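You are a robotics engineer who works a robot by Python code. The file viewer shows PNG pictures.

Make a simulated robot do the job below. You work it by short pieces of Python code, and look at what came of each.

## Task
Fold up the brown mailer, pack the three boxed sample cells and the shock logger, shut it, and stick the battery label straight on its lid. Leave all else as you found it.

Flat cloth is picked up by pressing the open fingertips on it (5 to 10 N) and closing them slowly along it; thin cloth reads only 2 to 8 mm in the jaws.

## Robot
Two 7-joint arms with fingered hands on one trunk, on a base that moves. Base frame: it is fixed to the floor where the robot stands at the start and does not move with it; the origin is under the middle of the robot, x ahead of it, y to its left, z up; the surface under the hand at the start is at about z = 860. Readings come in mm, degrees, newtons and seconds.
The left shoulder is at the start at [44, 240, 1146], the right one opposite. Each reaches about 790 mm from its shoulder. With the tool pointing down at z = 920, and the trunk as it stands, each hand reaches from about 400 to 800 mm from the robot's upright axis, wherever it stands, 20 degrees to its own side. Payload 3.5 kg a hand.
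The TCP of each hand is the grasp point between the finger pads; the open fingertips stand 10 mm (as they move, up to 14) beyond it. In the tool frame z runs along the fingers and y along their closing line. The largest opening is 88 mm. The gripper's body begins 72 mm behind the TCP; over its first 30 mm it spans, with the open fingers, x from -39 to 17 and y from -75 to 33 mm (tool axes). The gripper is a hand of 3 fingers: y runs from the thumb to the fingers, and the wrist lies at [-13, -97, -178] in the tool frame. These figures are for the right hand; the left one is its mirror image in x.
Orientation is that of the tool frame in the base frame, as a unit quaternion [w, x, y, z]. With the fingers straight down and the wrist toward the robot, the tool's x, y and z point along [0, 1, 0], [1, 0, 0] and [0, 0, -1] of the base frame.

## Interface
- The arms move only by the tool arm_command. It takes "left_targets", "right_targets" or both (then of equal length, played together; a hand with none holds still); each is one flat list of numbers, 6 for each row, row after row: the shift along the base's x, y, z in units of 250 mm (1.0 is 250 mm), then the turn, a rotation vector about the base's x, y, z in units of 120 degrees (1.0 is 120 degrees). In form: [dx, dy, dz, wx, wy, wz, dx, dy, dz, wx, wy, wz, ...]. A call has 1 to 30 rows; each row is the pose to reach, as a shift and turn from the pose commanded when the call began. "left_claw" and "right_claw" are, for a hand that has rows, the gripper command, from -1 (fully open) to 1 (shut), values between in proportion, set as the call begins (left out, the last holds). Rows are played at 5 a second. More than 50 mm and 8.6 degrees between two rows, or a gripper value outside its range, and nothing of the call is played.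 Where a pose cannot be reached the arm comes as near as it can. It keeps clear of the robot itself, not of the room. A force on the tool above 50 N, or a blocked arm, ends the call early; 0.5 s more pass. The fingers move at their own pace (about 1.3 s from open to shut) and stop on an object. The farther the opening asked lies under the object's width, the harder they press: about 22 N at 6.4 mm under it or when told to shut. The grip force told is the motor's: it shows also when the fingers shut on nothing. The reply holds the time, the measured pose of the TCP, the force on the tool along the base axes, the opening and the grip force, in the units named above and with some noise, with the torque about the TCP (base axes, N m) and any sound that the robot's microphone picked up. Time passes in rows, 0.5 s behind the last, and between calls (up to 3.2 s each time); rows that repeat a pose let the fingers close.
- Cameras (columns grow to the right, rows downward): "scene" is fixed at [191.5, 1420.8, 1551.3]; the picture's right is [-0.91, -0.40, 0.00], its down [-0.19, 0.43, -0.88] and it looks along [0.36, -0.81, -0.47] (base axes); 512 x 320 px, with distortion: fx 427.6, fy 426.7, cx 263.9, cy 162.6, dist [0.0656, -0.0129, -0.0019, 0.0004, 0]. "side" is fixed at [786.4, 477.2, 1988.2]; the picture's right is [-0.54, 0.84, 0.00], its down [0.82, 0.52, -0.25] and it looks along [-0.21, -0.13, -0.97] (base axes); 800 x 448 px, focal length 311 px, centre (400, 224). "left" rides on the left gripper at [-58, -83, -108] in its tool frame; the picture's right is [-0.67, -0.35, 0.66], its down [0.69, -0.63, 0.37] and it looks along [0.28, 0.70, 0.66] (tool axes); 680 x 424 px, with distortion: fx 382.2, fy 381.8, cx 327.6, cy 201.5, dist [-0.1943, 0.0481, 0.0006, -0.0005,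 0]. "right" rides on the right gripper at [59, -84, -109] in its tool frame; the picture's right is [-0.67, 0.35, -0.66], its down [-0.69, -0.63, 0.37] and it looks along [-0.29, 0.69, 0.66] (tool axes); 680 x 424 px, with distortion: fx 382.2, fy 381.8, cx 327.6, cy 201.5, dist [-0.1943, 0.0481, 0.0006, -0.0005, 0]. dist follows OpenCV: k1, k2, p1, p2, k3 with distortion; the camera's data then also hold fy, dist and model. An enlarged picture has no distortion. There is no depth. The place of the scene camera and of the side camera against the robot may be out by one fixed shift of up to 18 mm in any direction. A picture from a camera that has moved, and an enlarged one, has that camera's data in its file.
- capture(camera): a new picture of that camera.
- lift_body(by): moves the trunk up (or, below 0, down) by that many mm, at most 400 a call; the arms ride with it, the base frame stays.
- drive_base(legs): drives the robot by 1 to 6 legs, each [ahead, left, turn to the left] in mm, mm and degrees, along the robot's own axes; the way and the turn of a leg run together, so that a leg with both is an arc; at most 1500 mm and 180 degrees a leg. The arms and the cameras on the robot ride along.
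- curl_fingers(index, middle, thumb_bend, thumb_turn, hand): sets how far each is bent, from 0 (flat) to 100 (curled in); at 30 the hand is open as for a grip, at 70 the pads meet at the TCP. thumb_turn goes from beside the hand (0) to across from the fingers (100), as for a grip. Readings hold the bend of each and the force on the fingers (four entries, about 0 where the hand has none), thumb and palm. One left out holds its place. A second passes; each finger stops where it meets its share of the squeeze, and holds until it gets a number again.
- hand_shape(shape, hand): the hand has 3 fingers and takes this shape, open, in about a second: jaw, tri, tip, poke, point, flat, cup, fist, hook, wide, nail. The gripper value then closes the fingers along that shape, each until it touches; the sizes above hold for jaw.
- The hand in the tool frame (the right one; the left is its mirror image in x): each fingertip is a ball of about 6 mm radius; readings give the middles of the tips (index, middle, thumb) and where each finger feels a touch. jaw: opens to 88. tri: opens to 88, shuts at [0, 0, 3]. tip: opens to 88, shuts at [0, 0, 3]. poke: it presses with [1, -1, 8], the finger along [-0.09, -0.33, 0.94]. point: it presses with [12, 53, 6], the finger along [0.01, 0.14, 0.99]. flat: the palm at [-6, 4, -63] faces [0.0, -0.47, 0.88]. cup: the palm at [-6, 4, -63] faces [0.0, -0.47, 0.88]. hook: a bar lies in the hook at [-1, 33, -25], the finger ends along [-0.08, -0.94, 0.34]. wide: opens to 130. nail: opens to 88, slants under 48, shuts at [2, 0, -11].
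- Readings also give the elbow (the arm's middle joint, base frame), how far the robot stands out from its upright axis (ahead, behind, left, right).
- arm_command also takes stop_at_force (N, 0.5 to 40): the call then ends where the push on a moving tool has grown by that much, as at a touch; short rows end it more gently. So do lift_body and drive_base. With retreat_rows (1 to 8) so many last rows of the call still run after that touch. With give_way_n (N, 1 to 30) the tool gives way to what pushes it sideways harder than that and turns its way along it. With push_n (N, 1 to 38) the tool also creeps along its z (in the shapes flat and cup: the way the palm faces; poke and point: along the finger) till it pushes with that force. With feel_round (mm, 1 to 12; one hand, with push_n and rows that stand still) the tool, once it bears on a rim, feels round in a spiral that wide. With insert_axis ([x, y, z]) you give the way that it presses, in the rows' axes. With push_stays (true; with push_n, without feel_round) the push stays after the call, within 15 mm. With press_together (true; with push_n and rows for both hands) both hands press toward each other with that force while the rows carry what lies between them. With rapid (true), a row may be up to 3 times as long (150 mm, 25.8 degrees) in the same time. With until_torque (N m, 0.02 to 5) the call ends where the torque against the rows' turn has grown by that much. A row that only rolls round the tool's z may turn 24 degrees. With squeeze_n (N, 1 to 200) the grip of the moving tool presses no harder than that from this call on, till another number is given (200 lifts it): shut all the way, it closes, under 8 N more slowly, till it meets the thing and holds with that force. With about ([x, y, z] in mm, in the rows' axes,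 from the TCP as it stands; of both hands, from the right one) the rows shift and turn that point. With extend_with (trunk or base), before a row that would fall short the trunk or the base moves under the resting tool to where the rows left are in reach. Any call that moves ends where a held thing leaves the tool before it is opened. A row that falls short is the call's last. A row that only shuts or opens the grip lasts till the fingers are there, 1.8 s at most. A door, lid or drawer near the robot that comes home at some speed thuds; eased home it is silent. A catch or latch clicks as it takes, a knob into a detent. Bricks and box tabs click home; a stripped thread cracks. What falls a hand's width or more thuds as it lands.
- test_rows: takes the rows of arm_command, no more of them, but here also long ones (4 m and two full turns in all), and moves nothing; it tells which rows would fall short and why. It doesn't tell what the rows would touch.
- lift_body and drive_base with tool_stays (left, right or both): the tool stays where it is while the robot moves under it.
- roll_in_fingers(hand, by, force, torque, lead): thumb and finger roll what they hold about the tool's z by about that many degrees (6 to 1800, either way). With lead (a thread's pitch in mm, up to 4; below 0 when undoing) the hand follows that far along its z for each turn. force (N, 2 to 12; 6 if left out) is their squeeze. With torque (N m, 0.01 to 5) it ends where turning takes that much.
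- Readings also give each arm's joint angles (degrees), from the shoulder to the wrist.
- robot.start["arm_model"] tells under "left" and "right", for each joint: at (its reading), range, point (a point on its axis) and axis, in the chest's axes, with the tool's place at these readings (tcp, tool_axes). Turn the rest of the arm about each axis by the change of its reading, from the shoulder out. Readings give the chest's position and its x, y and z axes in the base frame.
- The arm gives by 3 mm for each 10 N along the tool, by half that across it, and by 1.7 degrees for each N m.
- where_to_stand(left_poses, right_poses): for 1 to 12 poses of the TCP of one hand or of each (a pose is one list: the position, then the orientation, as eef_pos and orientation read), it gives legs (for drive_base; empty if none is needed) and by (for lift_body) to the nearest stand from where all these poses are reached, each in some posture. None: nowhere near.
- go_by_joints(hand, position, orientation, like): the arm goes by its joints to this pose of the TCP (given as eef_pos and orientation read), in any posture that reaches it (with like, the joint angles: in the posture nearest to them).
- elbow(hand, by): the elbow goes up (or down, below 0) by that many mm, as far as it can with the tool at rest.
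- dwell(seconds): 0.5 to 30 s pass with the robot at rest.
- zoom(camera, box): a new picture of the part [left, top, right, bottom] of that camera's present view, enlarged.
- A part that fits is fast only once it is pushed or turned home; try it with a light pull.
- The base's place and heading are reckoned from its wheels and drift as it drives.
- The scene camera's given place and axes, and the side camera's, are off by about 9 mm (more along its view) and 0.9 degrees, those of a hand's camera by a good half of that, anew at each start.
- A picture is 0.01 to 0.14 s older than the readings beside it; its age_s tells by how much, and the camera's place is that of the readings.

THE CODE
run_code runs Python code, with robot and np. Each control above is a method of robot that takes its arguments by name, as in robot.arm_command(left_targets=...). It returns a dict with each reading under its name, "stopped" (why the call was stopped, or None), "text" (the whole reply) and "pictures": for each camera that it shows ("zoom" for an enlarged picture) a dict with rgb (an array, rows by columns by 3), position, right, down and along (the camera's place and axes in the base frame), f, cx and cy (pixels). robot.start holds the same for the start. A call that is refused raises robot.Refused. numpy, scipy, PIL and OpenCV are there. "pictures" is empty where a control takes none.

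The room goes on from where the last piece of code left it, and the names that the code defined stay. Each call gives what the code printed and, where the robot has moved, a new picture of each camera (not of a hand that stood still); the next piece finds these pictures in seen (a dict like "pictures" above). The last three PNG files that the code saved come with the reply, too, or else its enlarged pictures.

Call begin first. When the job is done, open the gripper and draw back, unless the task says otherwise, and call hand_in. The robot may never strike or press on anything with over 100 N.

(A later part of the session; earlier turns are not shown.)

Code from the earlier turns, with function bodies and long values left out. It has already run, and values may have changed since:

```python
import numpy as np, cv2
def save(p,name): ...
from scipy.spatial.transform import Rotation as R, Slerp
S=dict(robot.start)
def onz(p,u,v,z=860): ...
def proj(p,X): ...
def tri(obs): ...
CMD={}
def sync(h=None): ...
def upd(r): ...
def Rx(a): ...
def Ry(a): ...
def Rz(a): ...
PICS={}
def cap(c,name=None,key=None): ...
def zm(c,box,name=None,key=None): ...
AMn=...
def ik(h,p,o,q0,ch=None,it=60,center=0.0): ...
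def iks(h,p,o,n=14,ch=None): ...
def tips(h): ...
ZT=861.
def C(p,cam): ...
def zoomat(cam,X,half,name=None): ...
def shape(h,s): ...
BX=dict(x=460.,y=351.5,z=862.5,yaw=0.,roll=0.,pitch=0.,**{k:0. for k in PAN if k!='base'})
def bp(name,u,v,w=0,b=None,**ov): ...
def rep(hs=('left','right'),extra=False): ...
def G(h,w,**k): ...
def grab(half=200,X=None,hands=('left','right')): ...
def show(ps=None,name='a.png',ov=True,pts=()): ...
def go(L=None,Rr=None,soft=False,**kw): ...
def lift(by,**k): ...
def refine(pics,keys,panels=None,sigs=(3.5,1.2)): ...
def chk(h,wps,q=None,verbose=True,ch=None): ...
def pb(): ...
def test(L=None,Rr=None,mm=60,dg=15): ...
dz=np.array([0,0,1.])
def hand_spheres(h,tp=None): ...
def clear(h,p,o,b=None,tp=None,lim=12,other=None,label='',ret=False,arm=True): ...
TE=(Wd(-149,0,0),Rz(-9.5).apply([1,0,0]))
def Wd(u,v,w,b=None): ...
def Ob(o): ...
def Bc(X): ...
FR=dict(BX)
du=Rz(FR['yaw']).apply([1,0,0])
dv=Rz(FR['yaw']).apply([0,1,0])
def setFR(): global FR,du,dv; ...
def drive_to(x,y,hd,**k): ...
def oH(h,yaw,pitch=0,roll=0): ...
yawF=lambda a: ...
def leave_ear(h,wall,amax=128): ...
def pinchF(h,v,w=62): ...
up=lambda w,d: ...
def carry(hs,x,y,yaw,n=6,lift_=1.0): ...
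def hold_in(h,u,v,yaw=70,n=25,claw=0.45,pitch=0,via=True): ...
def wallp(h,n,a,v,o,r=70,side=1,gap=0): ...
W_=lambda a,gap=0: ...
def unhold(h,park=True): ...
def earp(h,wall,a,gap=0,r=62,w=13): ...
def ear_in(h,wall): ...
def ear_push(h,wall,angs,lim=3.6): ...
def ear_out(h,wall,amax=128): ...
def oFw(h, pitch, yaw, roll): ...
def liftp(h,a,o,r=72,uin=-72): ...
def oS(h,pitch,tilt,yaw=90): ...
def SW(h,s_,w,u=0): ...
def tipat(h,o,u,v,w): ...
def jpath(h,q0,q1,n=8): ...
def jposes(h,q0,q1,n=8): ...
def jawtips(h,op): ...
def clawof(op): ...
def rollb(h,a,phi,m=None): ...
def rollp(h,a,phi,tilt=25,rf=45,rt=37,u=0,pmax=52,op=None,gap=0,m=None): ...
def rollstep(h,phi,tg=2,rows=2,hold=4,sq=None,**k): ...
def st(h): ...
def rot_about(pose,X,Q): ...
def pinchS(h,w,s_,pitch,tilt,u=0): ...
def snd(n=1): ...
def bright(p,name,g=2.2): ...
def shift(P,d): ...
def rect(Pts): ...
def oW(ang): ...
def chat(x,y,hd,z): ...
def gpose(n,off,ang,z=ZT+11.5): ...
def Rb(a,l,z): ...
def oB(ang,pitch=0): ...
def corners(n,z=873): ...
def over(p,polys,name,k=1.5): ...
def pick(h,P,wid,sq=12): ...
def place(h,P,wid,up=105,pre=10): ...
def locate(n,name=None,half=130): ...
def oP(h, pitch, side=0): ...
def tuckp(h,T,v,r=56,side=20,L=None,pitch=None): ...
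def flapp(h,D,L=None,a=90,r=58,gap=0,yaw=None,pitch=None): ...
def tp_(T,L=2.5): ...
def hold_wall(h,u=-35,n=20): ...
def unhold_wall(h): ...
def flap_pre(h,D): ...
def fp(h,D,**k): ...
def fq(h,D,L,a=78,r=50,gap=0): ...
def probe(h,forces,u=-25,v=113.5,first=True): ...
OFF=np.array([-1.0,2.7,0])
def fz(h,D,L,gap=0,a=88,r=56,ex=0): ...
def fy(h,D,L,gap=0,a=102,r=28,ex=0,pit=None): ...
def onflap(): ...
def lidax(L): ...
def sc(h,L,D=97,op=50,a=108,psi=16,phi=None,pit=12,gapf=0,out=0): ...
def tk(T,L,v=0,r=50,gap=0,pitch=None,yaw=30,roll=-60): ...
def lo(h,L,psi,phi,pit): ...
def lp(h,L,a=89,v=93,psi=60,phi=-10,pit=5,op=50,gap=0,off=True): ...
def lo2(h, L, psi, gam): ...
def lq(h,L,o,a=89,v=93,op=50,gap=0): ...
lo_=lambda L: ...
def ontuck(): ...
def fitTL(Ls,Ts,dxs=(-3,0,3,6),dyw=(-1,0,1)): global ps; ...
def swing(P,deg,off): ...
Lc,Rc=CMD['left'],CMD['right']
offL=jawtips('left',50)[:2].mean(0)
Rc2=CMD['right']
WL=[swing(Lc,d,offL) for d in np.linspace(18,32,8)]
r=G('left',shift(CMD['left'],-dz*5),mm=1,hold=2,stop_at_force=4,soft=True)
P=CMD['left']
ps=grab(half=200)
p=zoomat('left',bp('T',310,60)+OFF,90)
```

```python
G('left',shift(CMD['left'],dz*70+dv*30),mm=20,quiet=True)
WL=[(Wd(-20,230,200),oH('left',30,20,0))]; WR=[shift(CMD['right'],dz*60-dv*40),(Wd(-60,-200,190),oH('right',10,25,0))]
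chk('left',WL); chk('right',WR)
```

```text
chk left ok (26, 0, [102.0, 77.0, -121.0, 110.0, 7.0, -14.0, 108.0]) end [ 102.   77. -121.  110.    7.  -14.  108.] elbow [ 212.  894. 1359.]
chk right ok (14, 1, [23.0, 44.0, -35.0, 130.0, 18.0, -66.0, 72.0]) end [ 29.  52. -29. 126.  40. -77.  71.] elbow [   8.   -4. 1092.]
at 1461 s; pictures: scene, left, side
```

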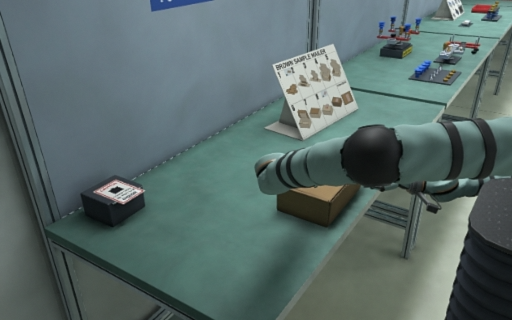

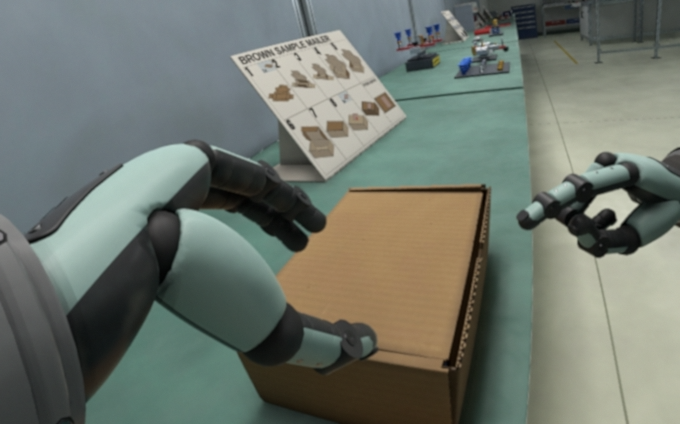

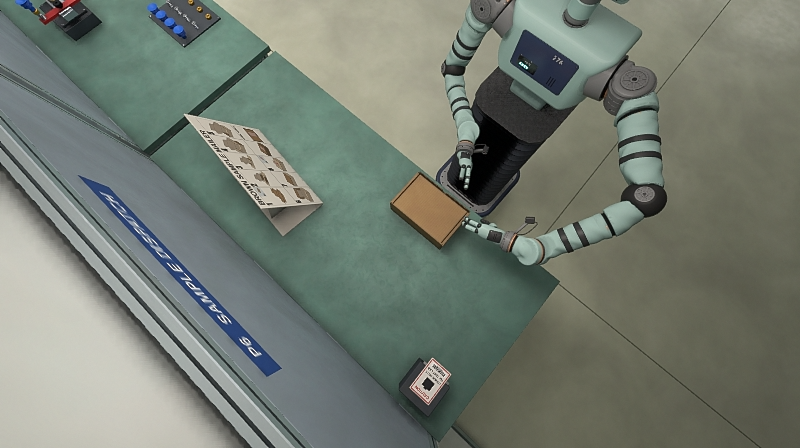

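```python
WL=[(Wd(20,260,200),oH('left',10,50,0))]
chk('left',WL)
go(L=WL*2,Rr=WR,mm=30,dg=6,hold=1)
shape('right','jaw'); sync('right')
Xd=np.array([945,685,925.])
p1=zoomat('side',Xd,110,'a.png'); p2=zoomat('scene',Xd,110,'b.png')
p3=C(cap('left'),'left'); print(proj(p3,Xd))
p4=C(cap('right','c.png'),'right'); rep(extra=True)
```

```text
chk left ok (35, 0, [21.0, 53.0, -26.0, 109.0, -5.0, -35.0, 78.0]) end [ 21.  53. -26. 109.  -5. -35.  78.] elbow [ 133.  908. 1082.]
L [ 526.3  637.1 1064.3] z [ 0.72 -0.25 -0.65] F [0.8, -0.3, 0.1] ff [0.0, 0.1, 0.0, 0.0, 0.0, 0.0] op 49.6 err [-1.5  0.4  0.3] 0.3 
R [ 372.9  197.1 1053.5] z [ 0.43  0.01 -0.9 ] F [-0.5, -0.1, -0.1] ff [0.0, 0.0, 0.0, 0.0, 0.1, 0.1] op 80.7 err [-1.9  1.5 -0.5] 0.5 
[[380.59899618 341.43620884]]
L [ 526.5  637.  1064.3] z [ 0.72 -0.25 -0.65] F [0.6, -0.3, -0.1] ff [0.1, 0.1, 0.1, 0.1, 0.0, 0.1] op 49.6 err [-1.3  0.3  0.3] 0.3 
   g 0.1 bend [47.0, 47.0, 48.0, 100.0] tips [[546.7, 625.6, 1086.1], [550.3, 638.3, 1085.7], [508.2, 643.4, 1037.9]] J [22.5, 56.1, -28.5, 110.6, -6.6, -36.6, 83.7] touch None
R [ 373.1  197.1 1053.4] z [ 0.43  0.01 -0.9 ] F [0.1, 0.3, 0.4] ff [0.1, 0.1, 0.0, 0.0, 0.0, 0.1] op 80.0 err [0. 0. 0.] 0.0 
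   g 0.0 bend [30.0, 37.0, 33.0, 96.0] tips [[418.5, 203.4, 1073.5], [412.7, 188.4, 1068.4], [334.2, 197.0, 1031.1]] J [29.9, 54.3, -31.3, 127.1, 38.8, -76.0, 73.9] touch None
at 1467 s; pictures: scene, right, left, side, a.png, b.png, c.png
```

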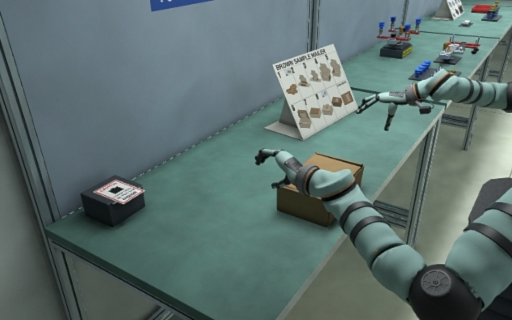

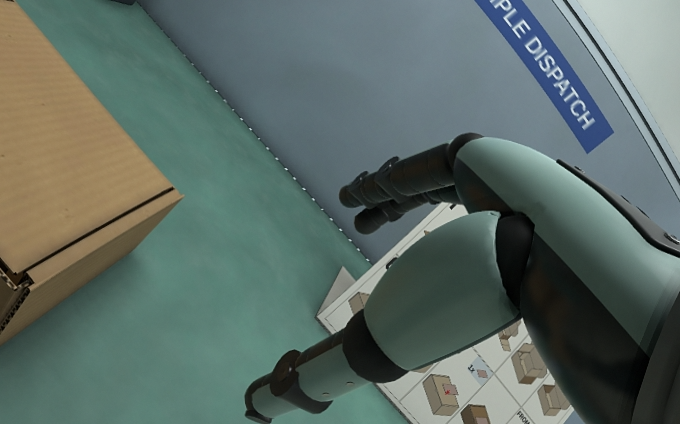

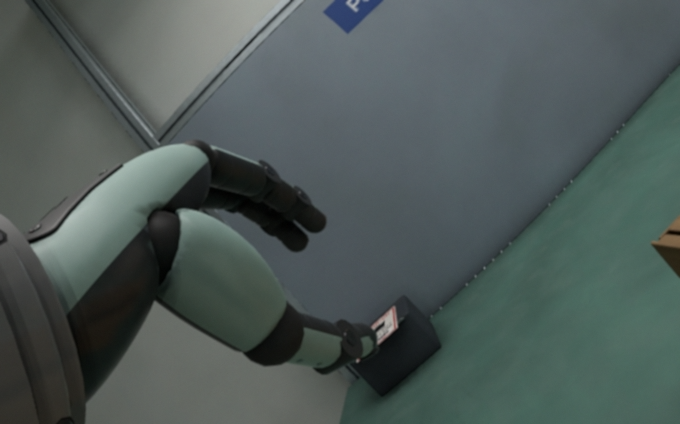

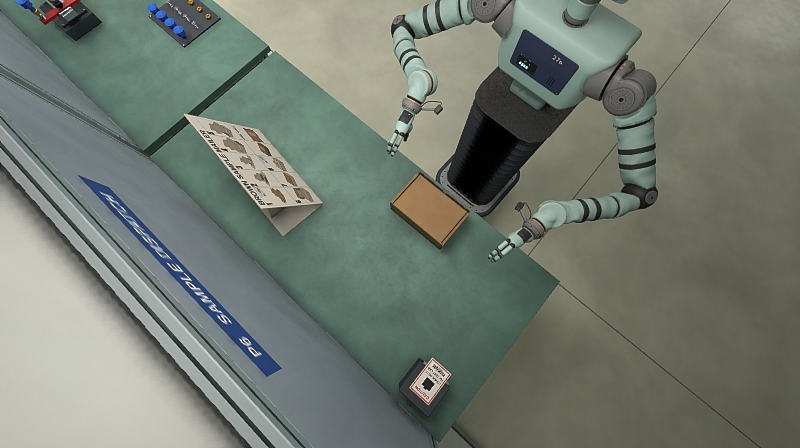

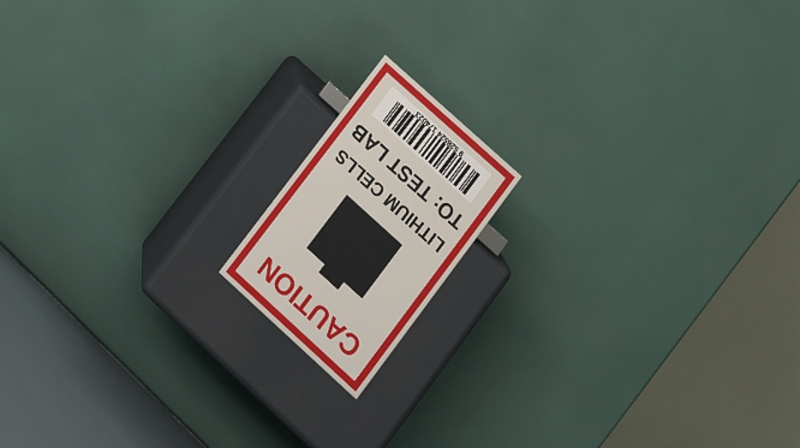

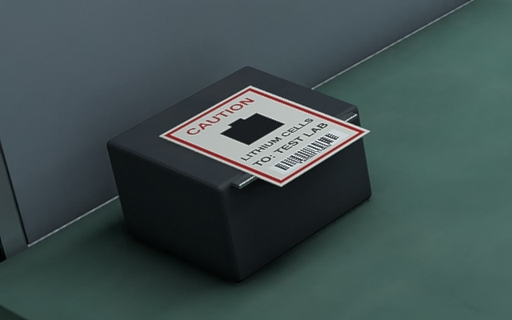

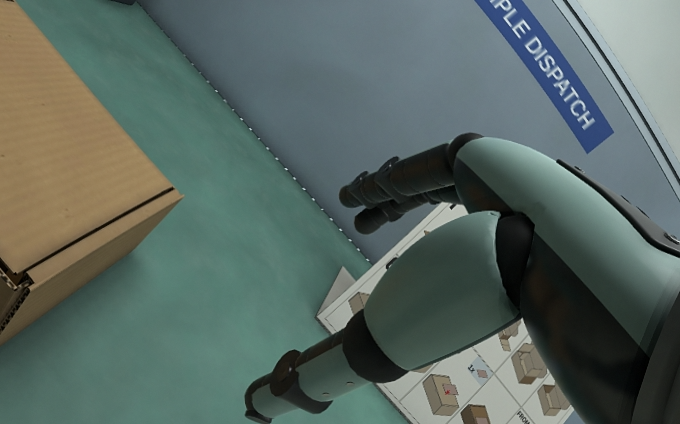

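```python
print(list(PICS.keys()))
W=(Wd(-70,-300,210),oH('right',-55,30,0))
chk('right',[W]); clear('right',*W,lim=30)
G('right',W,mm=30,dg=7,hold=1)
p=C(cap('right'),'right'); save(p,'a.png')
print(proj(p,np.array([560,-250,950.])))
```

```text
['r1', 'blank0', 'blank1', 'blank1s', 'sd', 'sc', 'g']
chk right ok (15, 0, [28.0, 45.0, -29.0, 129.0, 33.0, -100.0, 89.0]) end [  29.   14.  -16.  116.    7. -137.  101.] elbow [  57.  155. 1002.]
 right clear
R [ 347.2   98.1 1076.3] z [ 0.22 -0.45 -0.87] F [0.3, 0.9, -0.6] ff [0.1, 0.0, 0.0, 0.1, 0.0, 0.0] op 86.0 err [-1.6 -0.4  2.3] 0.1 
[[232.38121578 156.60493373]]
at 1469 s; pictures: scene, right, side, a.png
```

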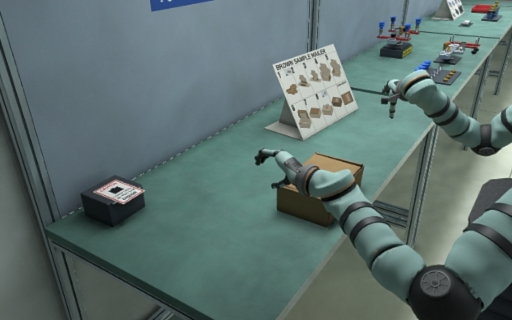

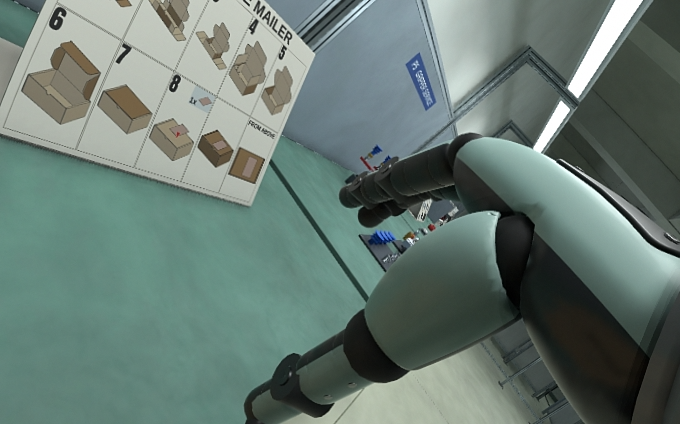

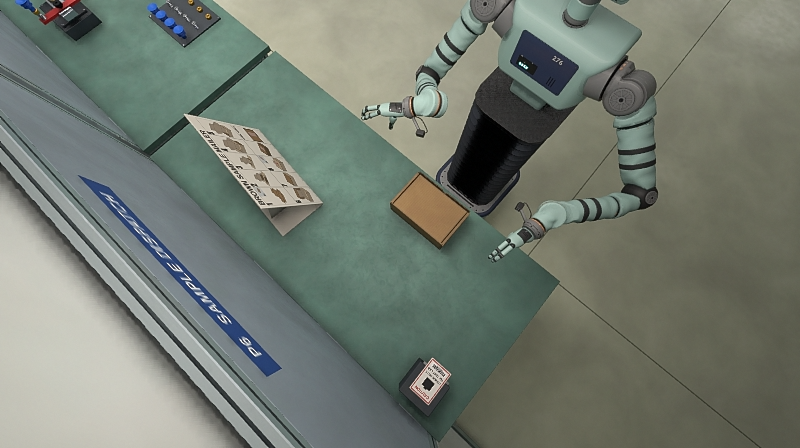

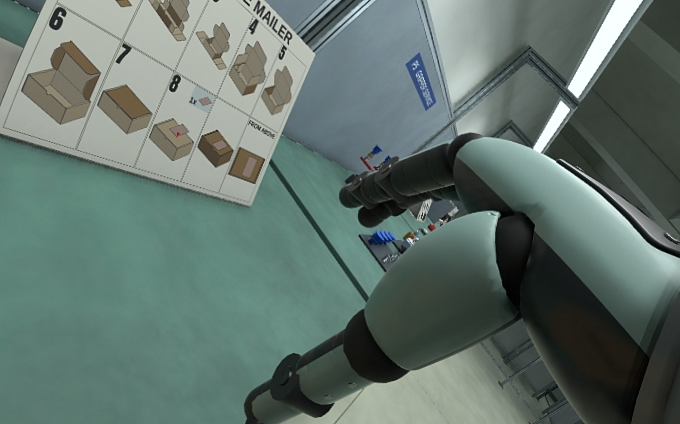

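```python
zm('right',[130,70,300,205],'a.png'); pz=zm('right',[205,125,295,195],'b.png')
```

```text
at 1469 s; pictures: a.png, b.png
```

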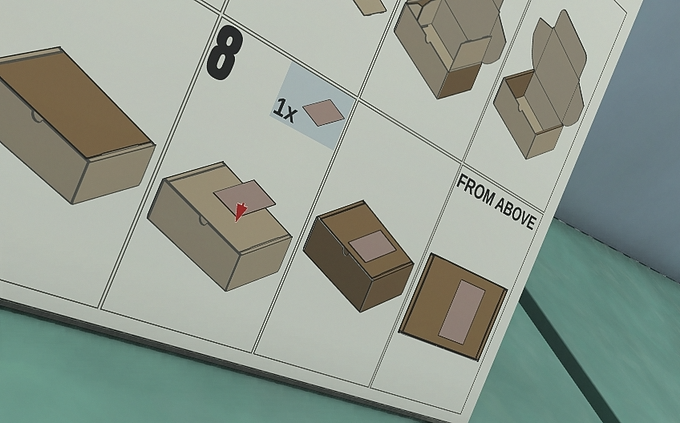

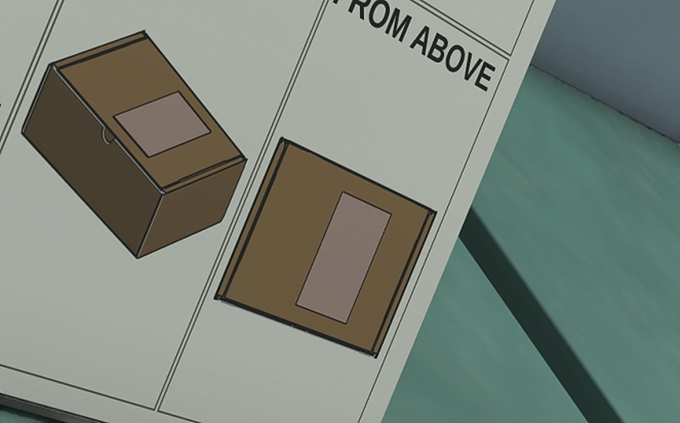

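```python
Hm=cv2.getPerspectiveTransform(np.float32([[281,138],[437,212],[377,358],[214,298]]),np.float32([[77.5,120],[77.5,-120],[-77.5,-120],[-77.5,120]]))
q=cv2.perspectiveTransform(np.float32([[[342,192],[391,215],[346,324],[296,305]]]),Hm)[0]; print(q.round(1),q.mean(0))
# label corners: near-right, near-left, far-left, far-right
cs_=[(386,55),(522,177),(357,399),(219,271)]; cc_=[(370,131),(281,186),(159,135),(253,84)]
LB=[]
for a,b in zip(cs_,cc_):
    X,e=tri([(p1,*a),(p2,*b)]); LB.append(X); print(X.round(1),e)
LB=np.array(LB); print(rect(LB))
for nm,a,b in (('peel L',(509,240),(238,188)),('peel R',(330,80),(359,112))):
    print(nm,*tri([(p1,*a),(p2,*b)]))
print('disp foot',onz(p2,238,284,ZT),onz(p2,372,202,ZT),onz(p2,127,236,ZT))
print(S['robot x, y, heading'],[ (k,S[k]) for k in S if 'stands' in k or 'out' in k])
```

```text
[[ 56.3  18.3]
 [ 55.8 -58.2]
 [-57.3 -58.2]
 [-57.3  17.2]] [ -0.6177578 -20.227592 ]
[886.  641.5 937.3] [0.4, 0.4]
[897.1 716.3 937.4] [0.5, 0.5]
[1009.3  699.8  938.1] [0.3, 0.3]
[997.5 624.  938.3] [1.1, 1.1]
(array([947.5, 670.4, 937.8]), np.float64(113.1), np.float64(76.2), np.float64(-8.6))
peel L [922.70522602 725.06785264 934.63961648] [0.3, 0.3]
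peel R [907.36452617 625.57298875 937.93556885] [0.8, 0.8]
disp foot [934.52454529 730.45077677 861.        ] [912.89506501 619.99828261 861.        ] [1039.68556403  717.12452095  861.        ]
[-84.0, 471.8, -9.8] [('stands out', [606.0, 253.0, 553.0, 381.0]), ("right joints allow a turn about the tool's z of", [70.0, -360.0]), ('right hand out of reach, approached as far as the arm can', 'row 1 (row 1: the arm is stretched; short by 0.0 mm and 0.0 degrees)'), ("left joints allow a turn about the tool's z of", [280.0, -110.0]), ('left hand out of reach, approached as far as the arm can', 'row 1')]
at 1469 s; pictures: none, as the robot has not moved
```

```python
print(robot.start['chest position'],S['chest position'],AMn['left']['rg'].T)
LC=LB.mean(0); LY=-8.6; lu=Rz(LY).apply([1,0,0]); lv=Rz(LY).apply([0,1,0]); LN=LC-lu*56.6
def oL(h,pitch,yaw=0,flip=False,base=LY):
    s=1 if h=='left' else -1
    B=R.from_matrix(np.array([[0,1,0],[0,0,1],[1,0,0]],float).T)
    return Rz(base-s*yaw)*Ry(pitch)*Rx(180 if flip else 0)*B
def q4(o): x=o.as_quat(); return [float(x[3]),float(x[0]),float(x[1]),float(x[2])]
Pg=LN+lu*8
for h in ('left','right'):
  for pit,fl in ((20,False),(30,False),(0,True)):
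    o=oL(h,pit,flip=fl)
    r=robot.where_to_stand(**{h+'_poses':[list(map(float,Pg))+q4(o),list(map(float,Pg+dz*60-lu*80))+q4(o)]})
    print(h,pit,fl,r['text'][:230].replace('\n',' | '))
```

```text
[14.8, 0.2, 1146.6] [-96.8, 476.8, 1251.3] [[ -66.  -23. -147.    2. -164. -164. -172.]
 [ 170.  147.  147.  144.  164.  164.  172.]]
left 20 False legs: [[150.0, 0.0, 0.0]] | by: -300.0
left 30 False legs: [[150.0, 0.0, 0.0]] | by: -300.0
left 0 True legs: [[225.0, 0.0, 0.0]] | by: -200.0
right 20 False legs: [[150.0, 150.0, 0.0], [0.0, 0.0, 30.0]] | by: -300.0
right 30 False legs: [[150.0, 150.0, 0.0], [0.0, 0.0, 30.0]] | by: -300.0
right 0 True legs: [[225.0, 300.0, 0.0], [0.0, 0.0, 15.0]] | by: -200.0
at 1469 s; pictures: scene, side
```

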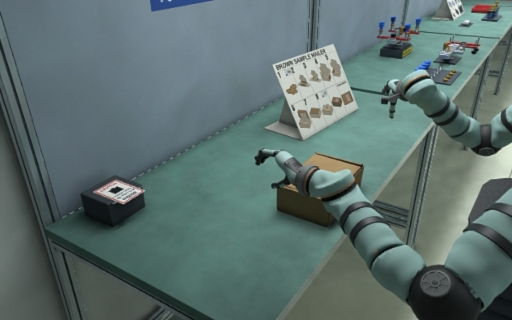

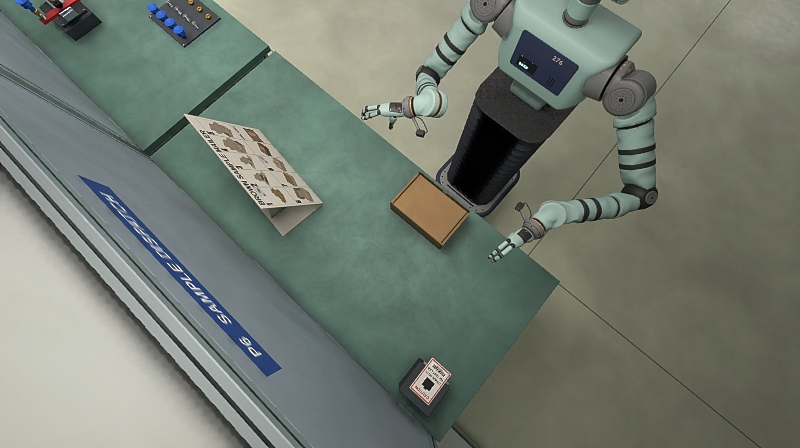

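```python
c0=np.array(robot.start['chest position'],float); A0=np.array(robot.start['chest axes'],float).T; print(A0.T)
def ch0(x,y,hd): Q=Rz(hd).as_matrix(); return (np.array([x,y,0])+Q@c0,Q@A0)
en_=np.array(TE[1])[:2]; et_=np.array([-en_[1],en_[0]]); e0=np.array(TE[0])[:2]
print('label along edge',(LC[:2]-e0)@et_,'box',(np.array([BX['x'],BX['y']])-e0)@et_,'robot',(np.array(S['robot x, y, heading'][:2])-e0)@et_)
for h,ts in (('left',(150,250)),('right',(500,600))):
  for t in ts:
    for d,hd in ((300,-9.5),(260,-9.5),(300,-9.5+(-20 if h=='left' else 20))):
      b=e0+et_*t-en_*d
      for pit in (20,30):
        r=iks(h,Pg,oL(h,pit),n=6,ch=ch0(b[0],b[1],hd))
        print(h,t,d,hd,pit,[(q.round().tolist(),round(m),e.round().tolist()) for q,m,e in r[:1]])
```

```text
[[ 9.899e-01 -1.000e-04 -1.417e-01]
 [ 0.000e+00  1.000e+00 -5.000e-04]
 [ 1.417e-01  5.000e-04  9.899e-01]]
label along edge 386.49275343324706 box 23.958741492453175 robot 20.392987216133985
left 150 300 -9.5 20 [([58.0, 18.0, -16.0, 34.0, 41.0, 33.0, -29.0], 32, [435.0, 793.0, 980.0])]
left 150 300 -9.5 30 [([66.0, 34.0, -61.0, 47.0, 111.0, 39.0, -57.0], 45, [458.0, 847.0, 1029.0])]
left 150 260 -9.5 20 [([45.0, 7.0, 11.0, 57.0, 3.0, 16.0, -9.0], 30, [420.0, 768.0, 920.0])]
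left 150 260 -9.5 30 [([46.0, 23.0, -17.0, 65.0, -59.0, -21.0, 100.0], 46, [439.0, 838.0, 941.0])]
left 150 300 -29.5 20 [([28.0, 40.0, -6.0, 70.0, -84.0, -31.0, 137.0], 35, [445.0, 844.0, 933.0])]
left 150 300 -29.5 30 [([27.0, 37.0, 2.0, 76.0, -47.0, -22.0, 91.0], 60, [440.0, 839.0, 926.0])]
left 250 300 -9.5 20 [([63.0, 5.0, -7.0, 26.0, 33.0, 37.0, -38.0], 24, [448.0, 822.0, 992.0])]
left 250 300 -9.5 30 [([69.0, 22.0, -59.0, 42.0, 113.0, 44.0, -69.0], 40, [475.0, 879.0, 1021.0])]
left 250 260 -9.5 20 [([54.0, 18.0, -36.0, 54.0, -75.0, -44.0, 135.0], 37, [474.0, 886.0, 957.0])]
left 250 260 -9.5 30 [([53.0, 19.0, -32.0, 62.0, -52.0, -38.0, 107.0], 42, [473.0, 895.0, 956.0])]
left 250 300 -29.5 20 [([36.0, 36.0, -19.0, 70.0, 89.0, 44.0, -76.0], 59, [480.0, 899.0, 936.0])]
left 250 300 -29.5 30 [([35.0, 34.0, -12.0, 76.0, -45.0, -38.0, 98.0], 57, [475.0, 898.0, 931.0])]
right 500 300 -9.5 20 [([68.0, -3.0, 30.0, 21.0, -16.0, 37.0, -22.0], 19, [429.0, 694.0, 1004.0])]
right 500 300 -9.5 30 [([67.0, 18.0, -50.0, 40.0, -54.0, -39.0, 132.0], 38, [428.0, 622.0, 1012.0])]
right 500 260 -9.5 20 [([63.0, 23.0, -62.0, 52.0, 98.0, 58.0, -67.0], 46, [450.0, 583.0, 997.0])]
right 500 260 -9.5 30 [([60.0, 24.0, -50.0, 60.0, -41.0, -47.0, 119.0], 47, [441.0, 574.0, 987.0])]
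right 500 300 10.5 20 [([35.0, 19.0, 3.0, 69.0, 70.0, 25.0, -70.0], 42, [416.0, 649.0, 903.0])]
right 500 300 10.5 30 [([41.0, 45.0, -33.0, 76.0, -36.0, -50.0, 115.0], 57, [447.0, 557.0, 974.0])]
right 600 300 -9.5 20 [([63.0, 24.0, -49.0, 34.0, 75.0, 43.0, -38.0], 32, [429.0, 683.0, 1003.0])]
right 600 300 -9.5 30 [([61.0, 28.0, -42.0, 46.0, 100.0, 29.0, -61.0], 44, [418.0, 661.0, 1001.0])]
right 600 260 -9.5 20 [([45.0, 11.0, -1.0, 57.0, 32.0, 19.0, -30.0], 34, [413.0, 710.0, 924.0])]
right 600 260 -9.5 30 [([52.0, 33.0, -40.0, 65.0, -49.0, -35.0, 119.0], 53, [422.0, 621.0, 979.0])]
right 600 300 10.5 20 [([30.0, 21.0, 18.0, 70.0, 36.0, 12.0, -29.0], 44, [414.0, 722.0, 897.0])]
right 600 300 10.5 30 [([31.0, 51.0, -20.0, 77.0, -44.0, -37.0, 116.0], 56, [424.0, 612.0, 973.0])]
at 1469 s; pictures: none, as the robot has not moved
```

```python
BX.update(Lid=90.5,T=91,DL=90,DR=90)
ps=grab(half=200); refine(ps[:2],['x','y','yaw']); refine(ps[:2],['F','Lid']); pb(); setFR(); show(ps,'a.png')
for t in (20,-80,-160):
  for d in (440,500):
    b=e0+et_*t-en_*d
    for pit,w in ((20,120),(35,95)):
        r=iks('left',Wd(-49,-20,w),oL('left',pit,base=FR['yaw']),n=6,ch=chat(b[0],b[1],-9.5,1251))
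        print(t,d,pit,[(q.round().tolist(),round(m),e.round().tolist()) for q,m,e in r[:2]])
    r=iks('right',Wd(40,-20,86),oH('right',60,10,0),n=4,ch=chat(b[0],b[1],-9.5,1251)); print('    R',[(q.round().tolist(),round(m)) for q,m,e in r[:1]])
p=zm('scene',[180,120,512,320],'b.png')
```

```text
{'x': 466.2, 'y': 383.3, 'z': 862.5, 'yaw': -8.9, 'F': 87.6, 'B': 89.0, 'Lid': 91.4, 'T': 91.0, 'FL': 90.0, 'FR': 90.0, 'BL': 90.0, 'BR': 90.0, 'DL': 90.0, 'DR': 90.0, 'SL': 90.0, 'SR': 90.0, 'ML': 90.0, 'MR': 90.0, 'IL': 90.0, 'IR': 90.0}
20 440 20 [([28.0, 8.0, -59.0, 84.0, -61.0, -78.0, 121.0], 31, [128.0, 686.0, 983.0]), ([23.0, 4.0, -53.0, 84.0, 71.0, 70.0, -101.0], 27, [103.0, 677.0, 972.0])]
20 440 35 [([29.0, 9.0, -58.0, 90.0, -42.0, -78.0, 108.0], 32, [132.0, 689.0, 985.0]), ([28.0, 8.0, -57.0, 90.0, 94.0, 77.0, -116.0], 31, [128.0, 688.0, 983.0])]
    R [([63.0, 26.0, -54.0, 60.0, 98.0, -51.0, -17.0], 49)]
20 500 20 [([37.0, 6.0, -57.0, 71.0, -60.0, -75.0, 127.0], 29, [104.0, 673.0, 1007.0]), ([35.0, 5.0, -54.0, 71.0, 77.0, 72.0, -95.0], 28, [96.0, 670.0, 1002.0])]
20 500 35 [([49.0, 14.0, -72.0, 78.0, 108.0, 88.0, -104.0], 37, [157.0, 687.0, 1051.0]), ([37.0, 8.0, -56.0, 78.0, -40.0, -73.0, 112.0], 31, [109.0, 679.0, 1010.0])]
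    R []
-80 440 20 [([17.0, 19.0, -48.0, 97.0, -69.0, -64.0, 118.0], 42, [75.0, 663.0, 973.0]), ([7.0, 6.0, -33.0, 96.0, 66.0, 43.0, -89.0], 29, [14.0, 616.0, 951.0])]
-80 440 35 [([16.0, 19.0, -45.0, 102.0, 99.0, 62.0, -114.0], 42, [72.0, 662.0, 971.0]), ([17.0, 20.0, -47.0, 102.0, -46.0, -64.0, 100.0], 42, [78.0, 666.0, 974.0])]
    R [([91.0, 13.0, -111.0, 45.0, -29.0, 23.0, 124.0], 36)]
-80 500 20 [([29.0, 20.0, -52.0, 85.0, 81.0, 67.0, -92.0], 43, [75.0, 659.0, 999.0]), ([25.0, 17.0, -46.0, 85.0, -69.0, -61.0, 122.0], 40, [57.0, 650.0, 987.0])]
-80 500 35 [([35.0, 26.0, -58.0, 91.0, 106.0, 72.0, -105.0], 49, [103.0, 675.0, 1022.0]), ([26.0, 18.0, -45.0, 91.0, -45.0, -59.0, 103.0], 41, [60.0, 655.0, 990.0])]
    R []
-160 440 20 [([10.0, 27.0, -38.0, 102.0, -75.0, -53.0, 121.0], 42, [33.0, 633.0, 977.0]), ([11.0, 28.0, -40.0, 102.0, 78.0, 55.0, -88.0], 42, [39.0, 637.0, 981.0])]
-160 440 35 [([10.0, 27.0, -37.0, 108.0, -48.0, -51.0, 97.0], 36, [34.0, 636.0, 979.0]), ([14.0, 32.0, -43.0, 108.0, 105.0, 59.0, -107.0], 36, [58.0, 653.0, 995.0])]
    R []
-160 500 20 [([24.0, 30.0, -46.0, 91.0, 83.0, 61.0, -84.0], 53, [47.0, 639.0, 1007.0]), ([40.0, 40.0, -72.0, 92.0, 90.0, 85.0, -86.0], 52, [112.0, 655.0, 1069.0])]
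-160 500 35 [([18.0, 25.0, -35.0, 96.0, -47.0, -47.0, 99.0], 48, [20.0, 623.0, 988.0]), ([35.0, 40.0, -61.0, 97.0, 110.0, 71.0, -95.0], 47, [94.0, 663.0, 1056.0])]
    R []
at 1469 s; pictures: a.png, b.png
```

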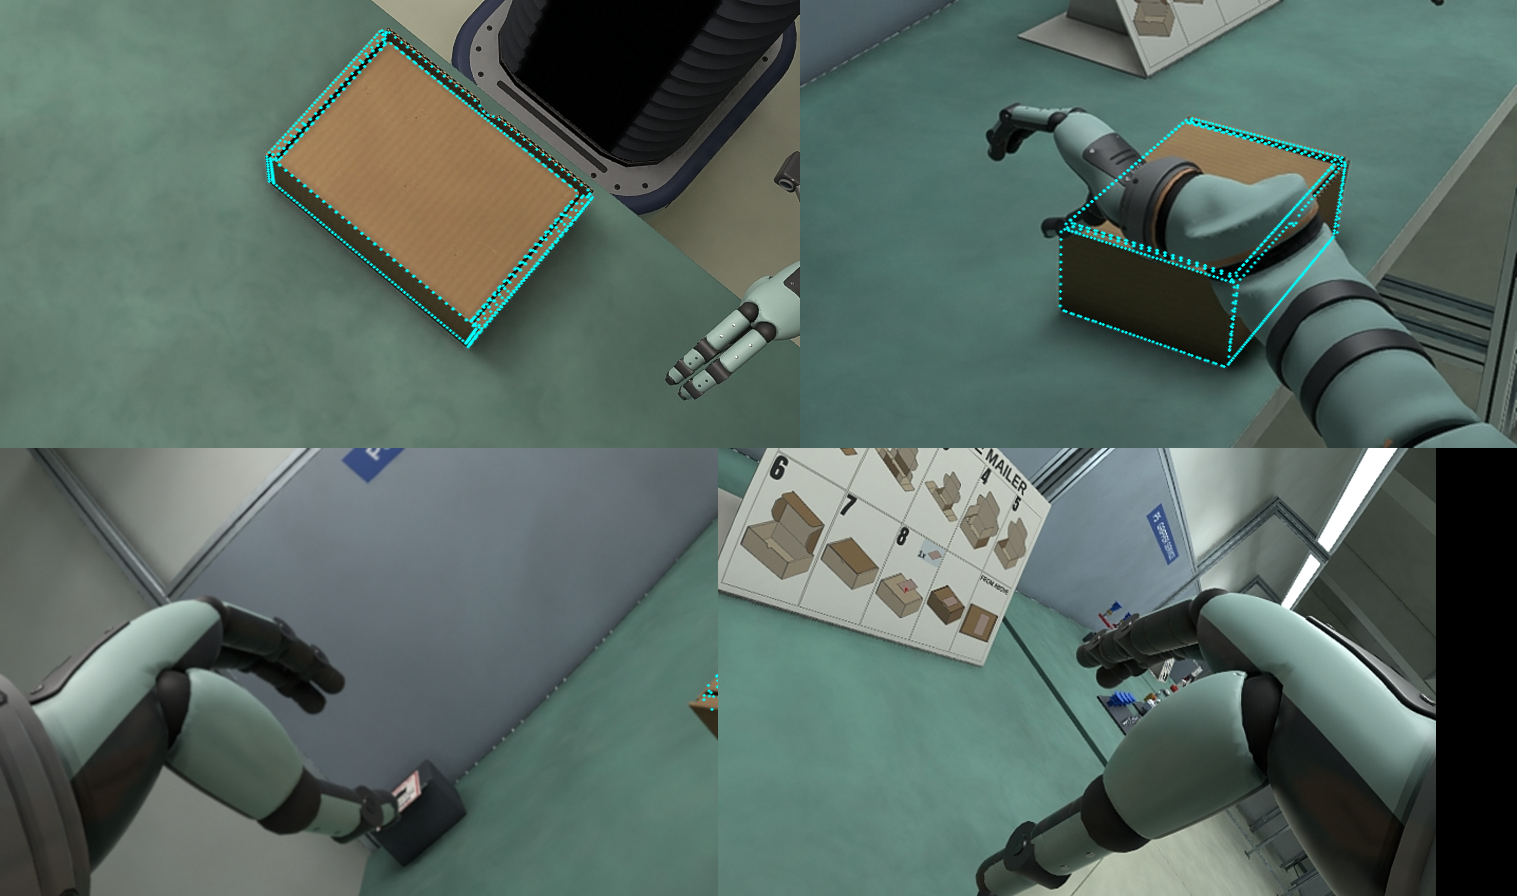

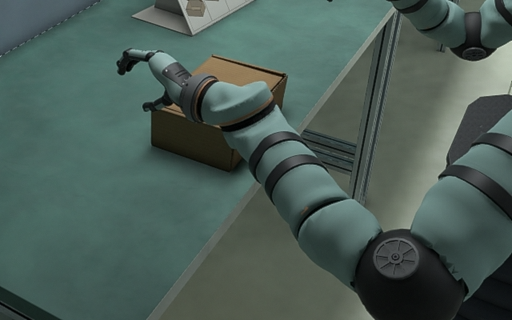

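```python
cz=(np.array(S['chest position']),)
def chz(x,y,hd,z):
    # chest between the start's and the present height
    f=(z-c0[2])/(1251.3-c0[2]); off=c0[0]+f*(-13.5-c0[0]); tilt=np.degrees(np.arcsin(0.1417+f*(0.045-0.1417)))
    Q=Rz(hd); return (np.array([x,y,0])+Q.apply([off,0,z]),(Q*Ry(tilt)).as_matrix())
for t,d,hd,z in ((150,295,-9.5,1146),(150,295,-9.5,1200),(150,300,-25,1146),(150,300,-25,1200),(220,300,-25,1200),(220,300,-25,1251)):
    b=e0+et_*t-en_*d
    for pit in (0,10):
        r=iks('left',Pg,oL('left',pit,flip=True),n=8,ch=chz(b[0],b[1],hd,z))
        print(t,d,hd,z,pit,[(q.round().tolist(),round(m),e.round().tolist()) for q,m,e in r[:2]])
for t,d in ((20,440),(-60,420)):
    b=e0+et_*t-en_*d
    for pit,w in ((18,118),(40,98)):
        r=iks('left',Wd(-45,-20,w),oL('left',pit,flip=True,base=FR['yaw']),n=8,ch=chat(b[0],b[1],-9.5,1251))
        print('place',t,d,pit,[(q.round().tolist(),round(m),e.round().tolist()) for q,m,e in r[:3]])
for n,q,r in hand_spheres('left',jawtips('left',0)):
    if n.startswith(('index','middle','thumb')): print(n,q.round(),r,end='; ')
```

```text
150 295 -9.5 1146 0 [([85.0, 40.0, -88.0, 52.0, 59.0, -37.0, -108.0], 50, [490.0, 839.0, 1120.0]), ([70.0, 33.0, -47.0, 52.0, 46.0, -51.0, -126.0], 46, [474.0, 836.0, 1051.0])]
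150 295 -9.5 1146 10 [([92.0, 37.0, -100.0, 44.0, -108.0, 40.0, 32.0], 42, [495.0, 812.0, 1146.0]), ([79.0, 34.0, -60.0, 44.0, 68.0, -56.0, -131.0], 41, [487.0, 821.0, 1092.0])]
150 295 -9.5 1200 0 [([78.0, 27.0, -88.0, 30.0, 65.0, -26.0, -124.0], 28, [469.0, 789.0, 1132.0]), ([79.0, 27.0, -91.0, 30.0, -126.0, 26.0, 44.0], 28, [470.0, 788.0, 1134.0])]
150 295 -9.5 1200 10 []
150 300 -25 1146 0 [([78.0, 68.0, -89.0, 76.0, 49.0, -42.0, -89.0], 58, [524.0, 867.0, 1148.0]), ([46.0, 49.0, -22.0, 75.0, 42.0, -64.0, -123.0], 49, [489.0, 858.0, 1006.0])]
150 300 -25 1146 10 [([56.0, 56.0, -36.0, 70.0, 61.0, -69.0, -121.0], 51, [510.0, 860.0, 1056.0]), ([87.0, 67.0, -98.0, 71.0, -127.0, 42.0, 52.0], 37, [530.0, 850.0, 1173.0])]
150 300 -25 1200 0 [([53.0, 53.0, -51.0, 63.0, 41.0, -46.0, -111.0], 61, [495.0, 856.0, 1097.0]), ([72.0, 59.0, -92.0, 64.0, 43.0, -34.0, -86.0], 55, [518.0, 843.0, 1170.0])]
150 300 -25 1200 10 [([66.0, 57.0, -71.0, 59.0, 66.0, -47.0, -117.0], 55, [513.0, 844.0, 1146.0]), ([52.0, 47.0, -34.0, 59.0, 54.0, -61.0, -128.0], 44, [494.0, 836.0, 1083.0])]
220 300 -25 1200 0 [([55.0, 44.0, -46.0, 62.0, 36.0, -54.0, -108.0], 60, [509.0, 880.0, 1078.0]), ([73.0, 51.0, -88.0, 62.0, 44.0, -43.0, -84.0], 59, [535.0, 873.0, 1156.0])]
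220 300 -25 1200 10 [([76.0, 50.0, -88.0, 58.0, 68.0, -46.0, -104.0], 56, [538.0, 863.0, 1169.0]), ([64.0, 47.0, -61.0, 57.0, 59.0, -57.0, -112.0], 55, [527.0, 872.0, 1122.0])]
220 300 -25 1251 0 [([67.0, 40.0, -89.0, 45.0, 41.0, -33.0, -88.0], 43, [514.0, 838.0, 1169.0]), ([58.0, 37.0, -61.0, 44.0, 34.0, -39.0, -104.0], 42, [500.0, 846.0, 1133.0])]
220 300 -25 1251 10 [([74.0, 39.0, -101.0, 39.0, -120.0, 33.0, 52.0], 37, [520.0, 819.0, 1194.0]), ([60.0, 35.0, -54.0, 39.0, 52.0, -47.0, -123.0], 37, [504.0, 831.0, 1142.0])]
place 20 440 18 [([85.0, 22.0, -92.0, 93.0, 72.0, -89.0, -52.0], 45, [296.0, 649.0, 1227.0]), ([58.0, 14.0, -60.0, 93.0, 58.0, -113.0, -67.0], 37, [247.0, 663.0, 1093.0])]
place 20 440 40 [([87.0, 20.0, -89.0, 79.0, 99.0, -84.0, -75.0], 43, [295.0, 640.0, 1234.0]), ([100.0, 18.0, -107.0, 79.0, -108.0, 66.0, 65.0], 40, [290.0, 613.0, 1293.0]), ([66.0, 14.0, -60.0, 79.0, 86.0, -112.0, -73.0], 37, [268.0, 646.0, 1133.0])]
place -60 420 18 [([54.0, 30.0, -62.0, 109.0, 62.0, -113.0, -65.0], 35, [257.0, 665.0, 1099.0]), ([83.0, 36.0, -94.0, 110.0, 68.0, -89.0, -49.0], 34, [306.0, 645.0, 1236.0]), ([107.0, 28.0, -121.0, 109.0, -148.0, 64.0, 108.0], 16, [298.0, 574.0, 1340.0])]
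place -60 420 40 [([98.0, 33.0, -108.0, 97.0, -116.0, 64.0, 71.0], 39, [307.0, 608.0, 1307.0])]
index0 [ -6.  24. -66.] 7; index0 [ -6.  24. -61.] 7; index0 [ -6.  24. -55.] 7; index0 [ -6.  24. -50.] 7; index0 [ -6.  24. -44.] 7; index0 [ -6.  24. -39.] 7; index0 [ -6.  24. -33.] 7; index0 [ -6.  25. -28.] 7; index1 [ -6.  25. -28.] 7; index1 [ -6.  22. -23.] 7; index1 [ -6.  20. -18.] 7; index1 [ -5.  18. -13.] 7; index1 [-5. 16. -8.] 7; index2 [-5. 16. -8.] 6.3; index2 [-5. 13. -4.] 6.3; index2 [-5.  9. -0.] 6.3; index2 [-5.  6.  4.] 6.3; middle0 [  9.  30. -68.] 7; middle0 [  9.  30. -62.] 7; middle0 [  9.  30. -57.] 7; middle0 [  9.  30. -51.] 7; middle0 [  9.  30. -45.] 7; middle0 [  9.  29. -39.] 7; middle0 [  9.  29. -34.] 7; middle0 [  9.  29. -28.] 7; middle1 [  9.  29. -28.] 7; middle1 [  9.  26. -23.] 7; middle1 [  9.  24. -17.] 7; middle1 [  9.  21. -12.] 7; middle1 [ 9. 18. -7.] 7; middle2 [ 9. 18. -7.] 6.3; middle2 [ 9. 14. -3.] 6.3; middle2 [ 9. 10.  0.] 6.3; middle2 [9. 6. 4.] 6.3; thumb0 [ -0. -20. -75.] 11.5; thumb0 [ -0. -21. -64.] 11.5; thumb0 [ -0. -21. -53.] 11.5; thumb0 [ -0. -22. -42.] 11.5; thumb1 [ -0. -22. -42.] 8; thumb1 [ -0. -21. -35.] 8; thumb1 [ -0. -21. -28.] 8; thumb1 [ -0. -20. -21.] 8; thumb1 [ -0. -19. -14.] 8; thumb2 [ -0. -19. -14.] 6.3; thumb2 [ -0. -16. -10.] 6.3; thumb2 [ -0. -13.  -5.] 6.3; thumb2 [-0. -9. -1.] 6.3; thumb2 [ 0. -6.  4.] 6.3;
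at 1469 s; pictures: none, as the robot has not moved
```

```python
hd=S['robot x, y, heading'][2]
WR=[(Rb(400,-260,1150),oB(0,35))]
chk('right',WR)
o0=oL('left',20,base=hd); Pl=Rb(590,300,1110)
for sg in (1,-1):
    W=[(Pl,o0)]+[(Pl,oL('left',pp,base=hd)*Rz(sg*a)) for a,pp in ((45,15),(90,10),(135,5),(180,0))]
    print(sg); chk('left',W)
```

```text
chk right FAIL at wp 0 [ 294.  131. 1125.] e 7 [  17.    6.   -0.  144.   18. -112.   50.]
1
chk left ok (3, 4, [74.0, 77.0, -81.0, 112.0, -161.0, 58.0, 64.0]) end [  74.   77.  -81.  112. -161.   58.   64.] elbow [ 214.  912. 1286.]
-1
chk left ok (0, 4, [45.0, -19.0, 40.0, 111.0, 13.0, -100.0, 172.0]) end [  52.  -23.   51.  112.   17. -102.  170.] elbow [ 168.  540. 1066.]
at 1469 s; pictures: none, as the robot has not moved
```

```python
WR=[(Rb(470,-330,1130),oB(0,35))]
ok=chk('right',WR)
Pl=Rb(600,300,1150)
chk('left',[(Pl,CMD['left'][1])])
go(L=(Pl,CMD['left'][1]),Rr=WR if ok else None,mm=30,dg=7,hold=1)
of=oL('left',0,flip=True,base=hd)
q,e,mg,pts=ik('left',Pl,of,np.array([55,50,-55,100,45,-70,-95.]),None,it=60,center=0.5); print(q.round(),e,mg,pts[3].round())
try:
    r=upd(robot.go_by_joints(hand='left',position=list(map(float,Pl)),orientation=q4(of),like=list(map(float,q)))); sync(); print(r['stopped'])
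except robot.Refused as ex: print('refused',ex)
rep(extra=True)
```

```text
chk right ok (9, 0, [13.0, 56.0, -5.0, 135.0, 38.0, -86.0, 77.0]) end [  7.  64.   1. 134.  43. -69.  67.] elbow [ -96.  -40. 1120.]
chk left ok (34, 0, [26.0, 60.0, -28.0, 110.0, -1.0, -36.0, 82.0]) end [ 33.  67. -29. 109.  11. -35.  80.] elbow [ 164.  936. 1163.]
L [ 556.5  663.5 1150.8] z [ 0.72 -0.25 -0.65] F [-0.9, -0.6, -0.4] ff [0.0, 0.0, 0.0, 0.0, 0.0, 0.0] op 49.6 err [-1.8 -1.8  0.8] 0.3 
R [ 321.9   64.8 1131.9] z [ 0.56 -0.1  -0.82] F [0.1, -0.2, 0.0] ff [0.0, 0.0, 0.0, 0.0, 0.0, 0.1] op 86.0 err [-1.1 -1.8  1.9] 0.4 
[  56.   71.  -48.  110.   62.  -72. -100.] 0.002163642289916531 34.01860983621597 [ 210.  913. 1230.]
None
L [ 558.9  664.9 1150.3] z [ 0.98 -0.18 -0.  ] F [0.0, 0.0, -0.3] ff [0.0, 0.1, 0.0, 0.0, 0.0, 0.0] op 49.6 err [0. 0. 0.] 0.0 
   g 0.1 bend [47.0, 47.0, 48.0, 100.0] tips [[562.9, 668.5, 1118.9], [560.3, 655.5, 1119.7], [561.2, 664.4, 1183.0]] J [57.3, 71.7, -50.3, 110.6, 61.6, -71.5, -99.7] touch None
R [ 322.    64.6 1131.7] z [ 0.56 -0.1  -0.82] F [0.1, 0.0, 0.2] ff [0.1, 0.1, 0.1, 0.1, 0.1, 0.1] op 86.0 err [0. 0. 0.] 0.0 
   g 0.1 bend [30.0, 30.0, 32.0, 97.0] tips [[363.5, 62.7, 1157.5], [362.3, 48.6, 1158.4], [282.7, 71.8, 1102.1]] J [7.3, 73.3, -3.4, 134.0, 39.1, -64.2, 77.0] touch None
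at 1474 s; pictures: scene, right, left, side
```

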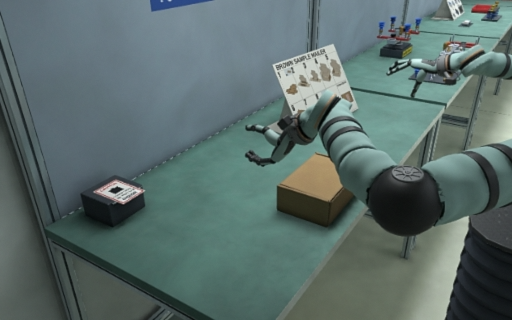

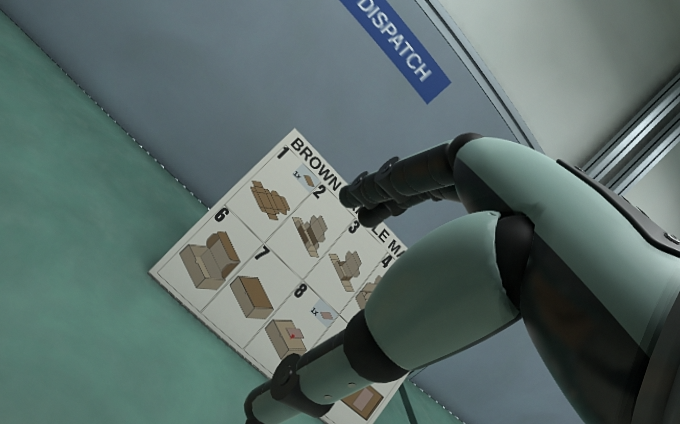

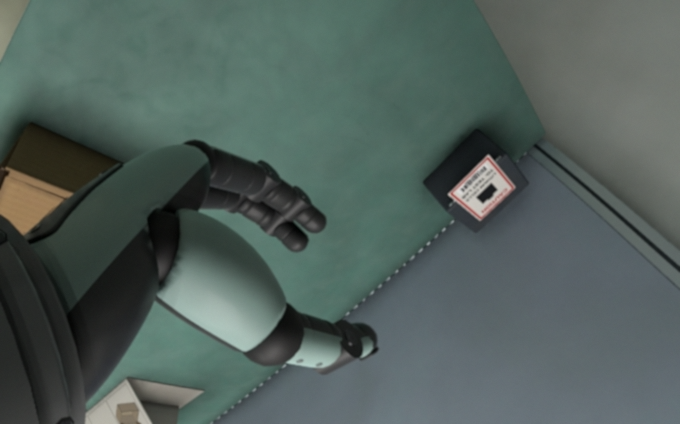

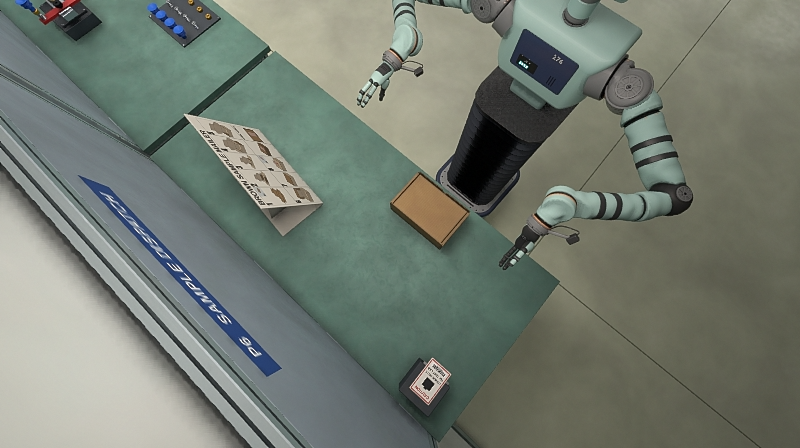

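```python
STAND0=tuple(S['robot x, y, heading'])
b=e0+et_*170-en_*300; print(b)
drive_to(b[0],b[1],-22); lift(-70)
rep(extra=True)
W=[(Pg-lu*70+dz*50,oL('left',5,flip=True)),(Pg-lu*40,oL('left',3,flip=True)),(Pg+lu*4,oL('left',3,flip=True))]
chk('left',W); test(L=W)
```

```text
[ 78.91808604 596.22417545]
base [78.3, 598.9, -22.3] None
chest [83.3, 598.1, 1181.5] None
L [ 748.   650.4 1079.7] z [ 0.93 -0.38 -0.  ] F [0.0, 0.0, 0.0] ff [0.1, 0.1, 0.1, 0.0, 0.1, 0.0] op 49.6 err [0. 0. 0.] 0.0 
   g 0.0 bend [47.0, 47.0, 48.0, 100.0] tips [[752.5, 653.0, 1048.3], [747.2, 640.9, 1049.1], [750.3, 649.5, 1112.4]] J [61.7, 76.7, -52.5, 115.5, 62.2, -71.3, -95.4] touch None
R [ 390.5  113.7 1062.1] z [ 0.53 -0.22 -0.82] F [-0.4, 0.6, 0.1] ff [0.0, 0.1, 0.0, 0.0, 0.0, 0.0] op 86.0 err [0. 0. 0.] 0.0 
   g 0.1 bend [30.0, 30.0, 32.0, 97.0] tips [[430.7, 103.0, 1087.7], [426.6, 89.5, 1088.7], [353.5, 129.2, 1032.6]] J [5.5, 63.5, 7.2, 137.6, 45.1, -70.8, 67.2] touch None
chk left ok (35, 0, [60.0, 74.0, -54.0, 109.0, 60.0, -71.0, -96.0]) end [  63.   50.  -60.   60.   50.  -49. -111.] elbow [ 508.  862. 1102.]
5 rows: every row is in reach
at 1479 s; pictures: scene, right, left, side
```

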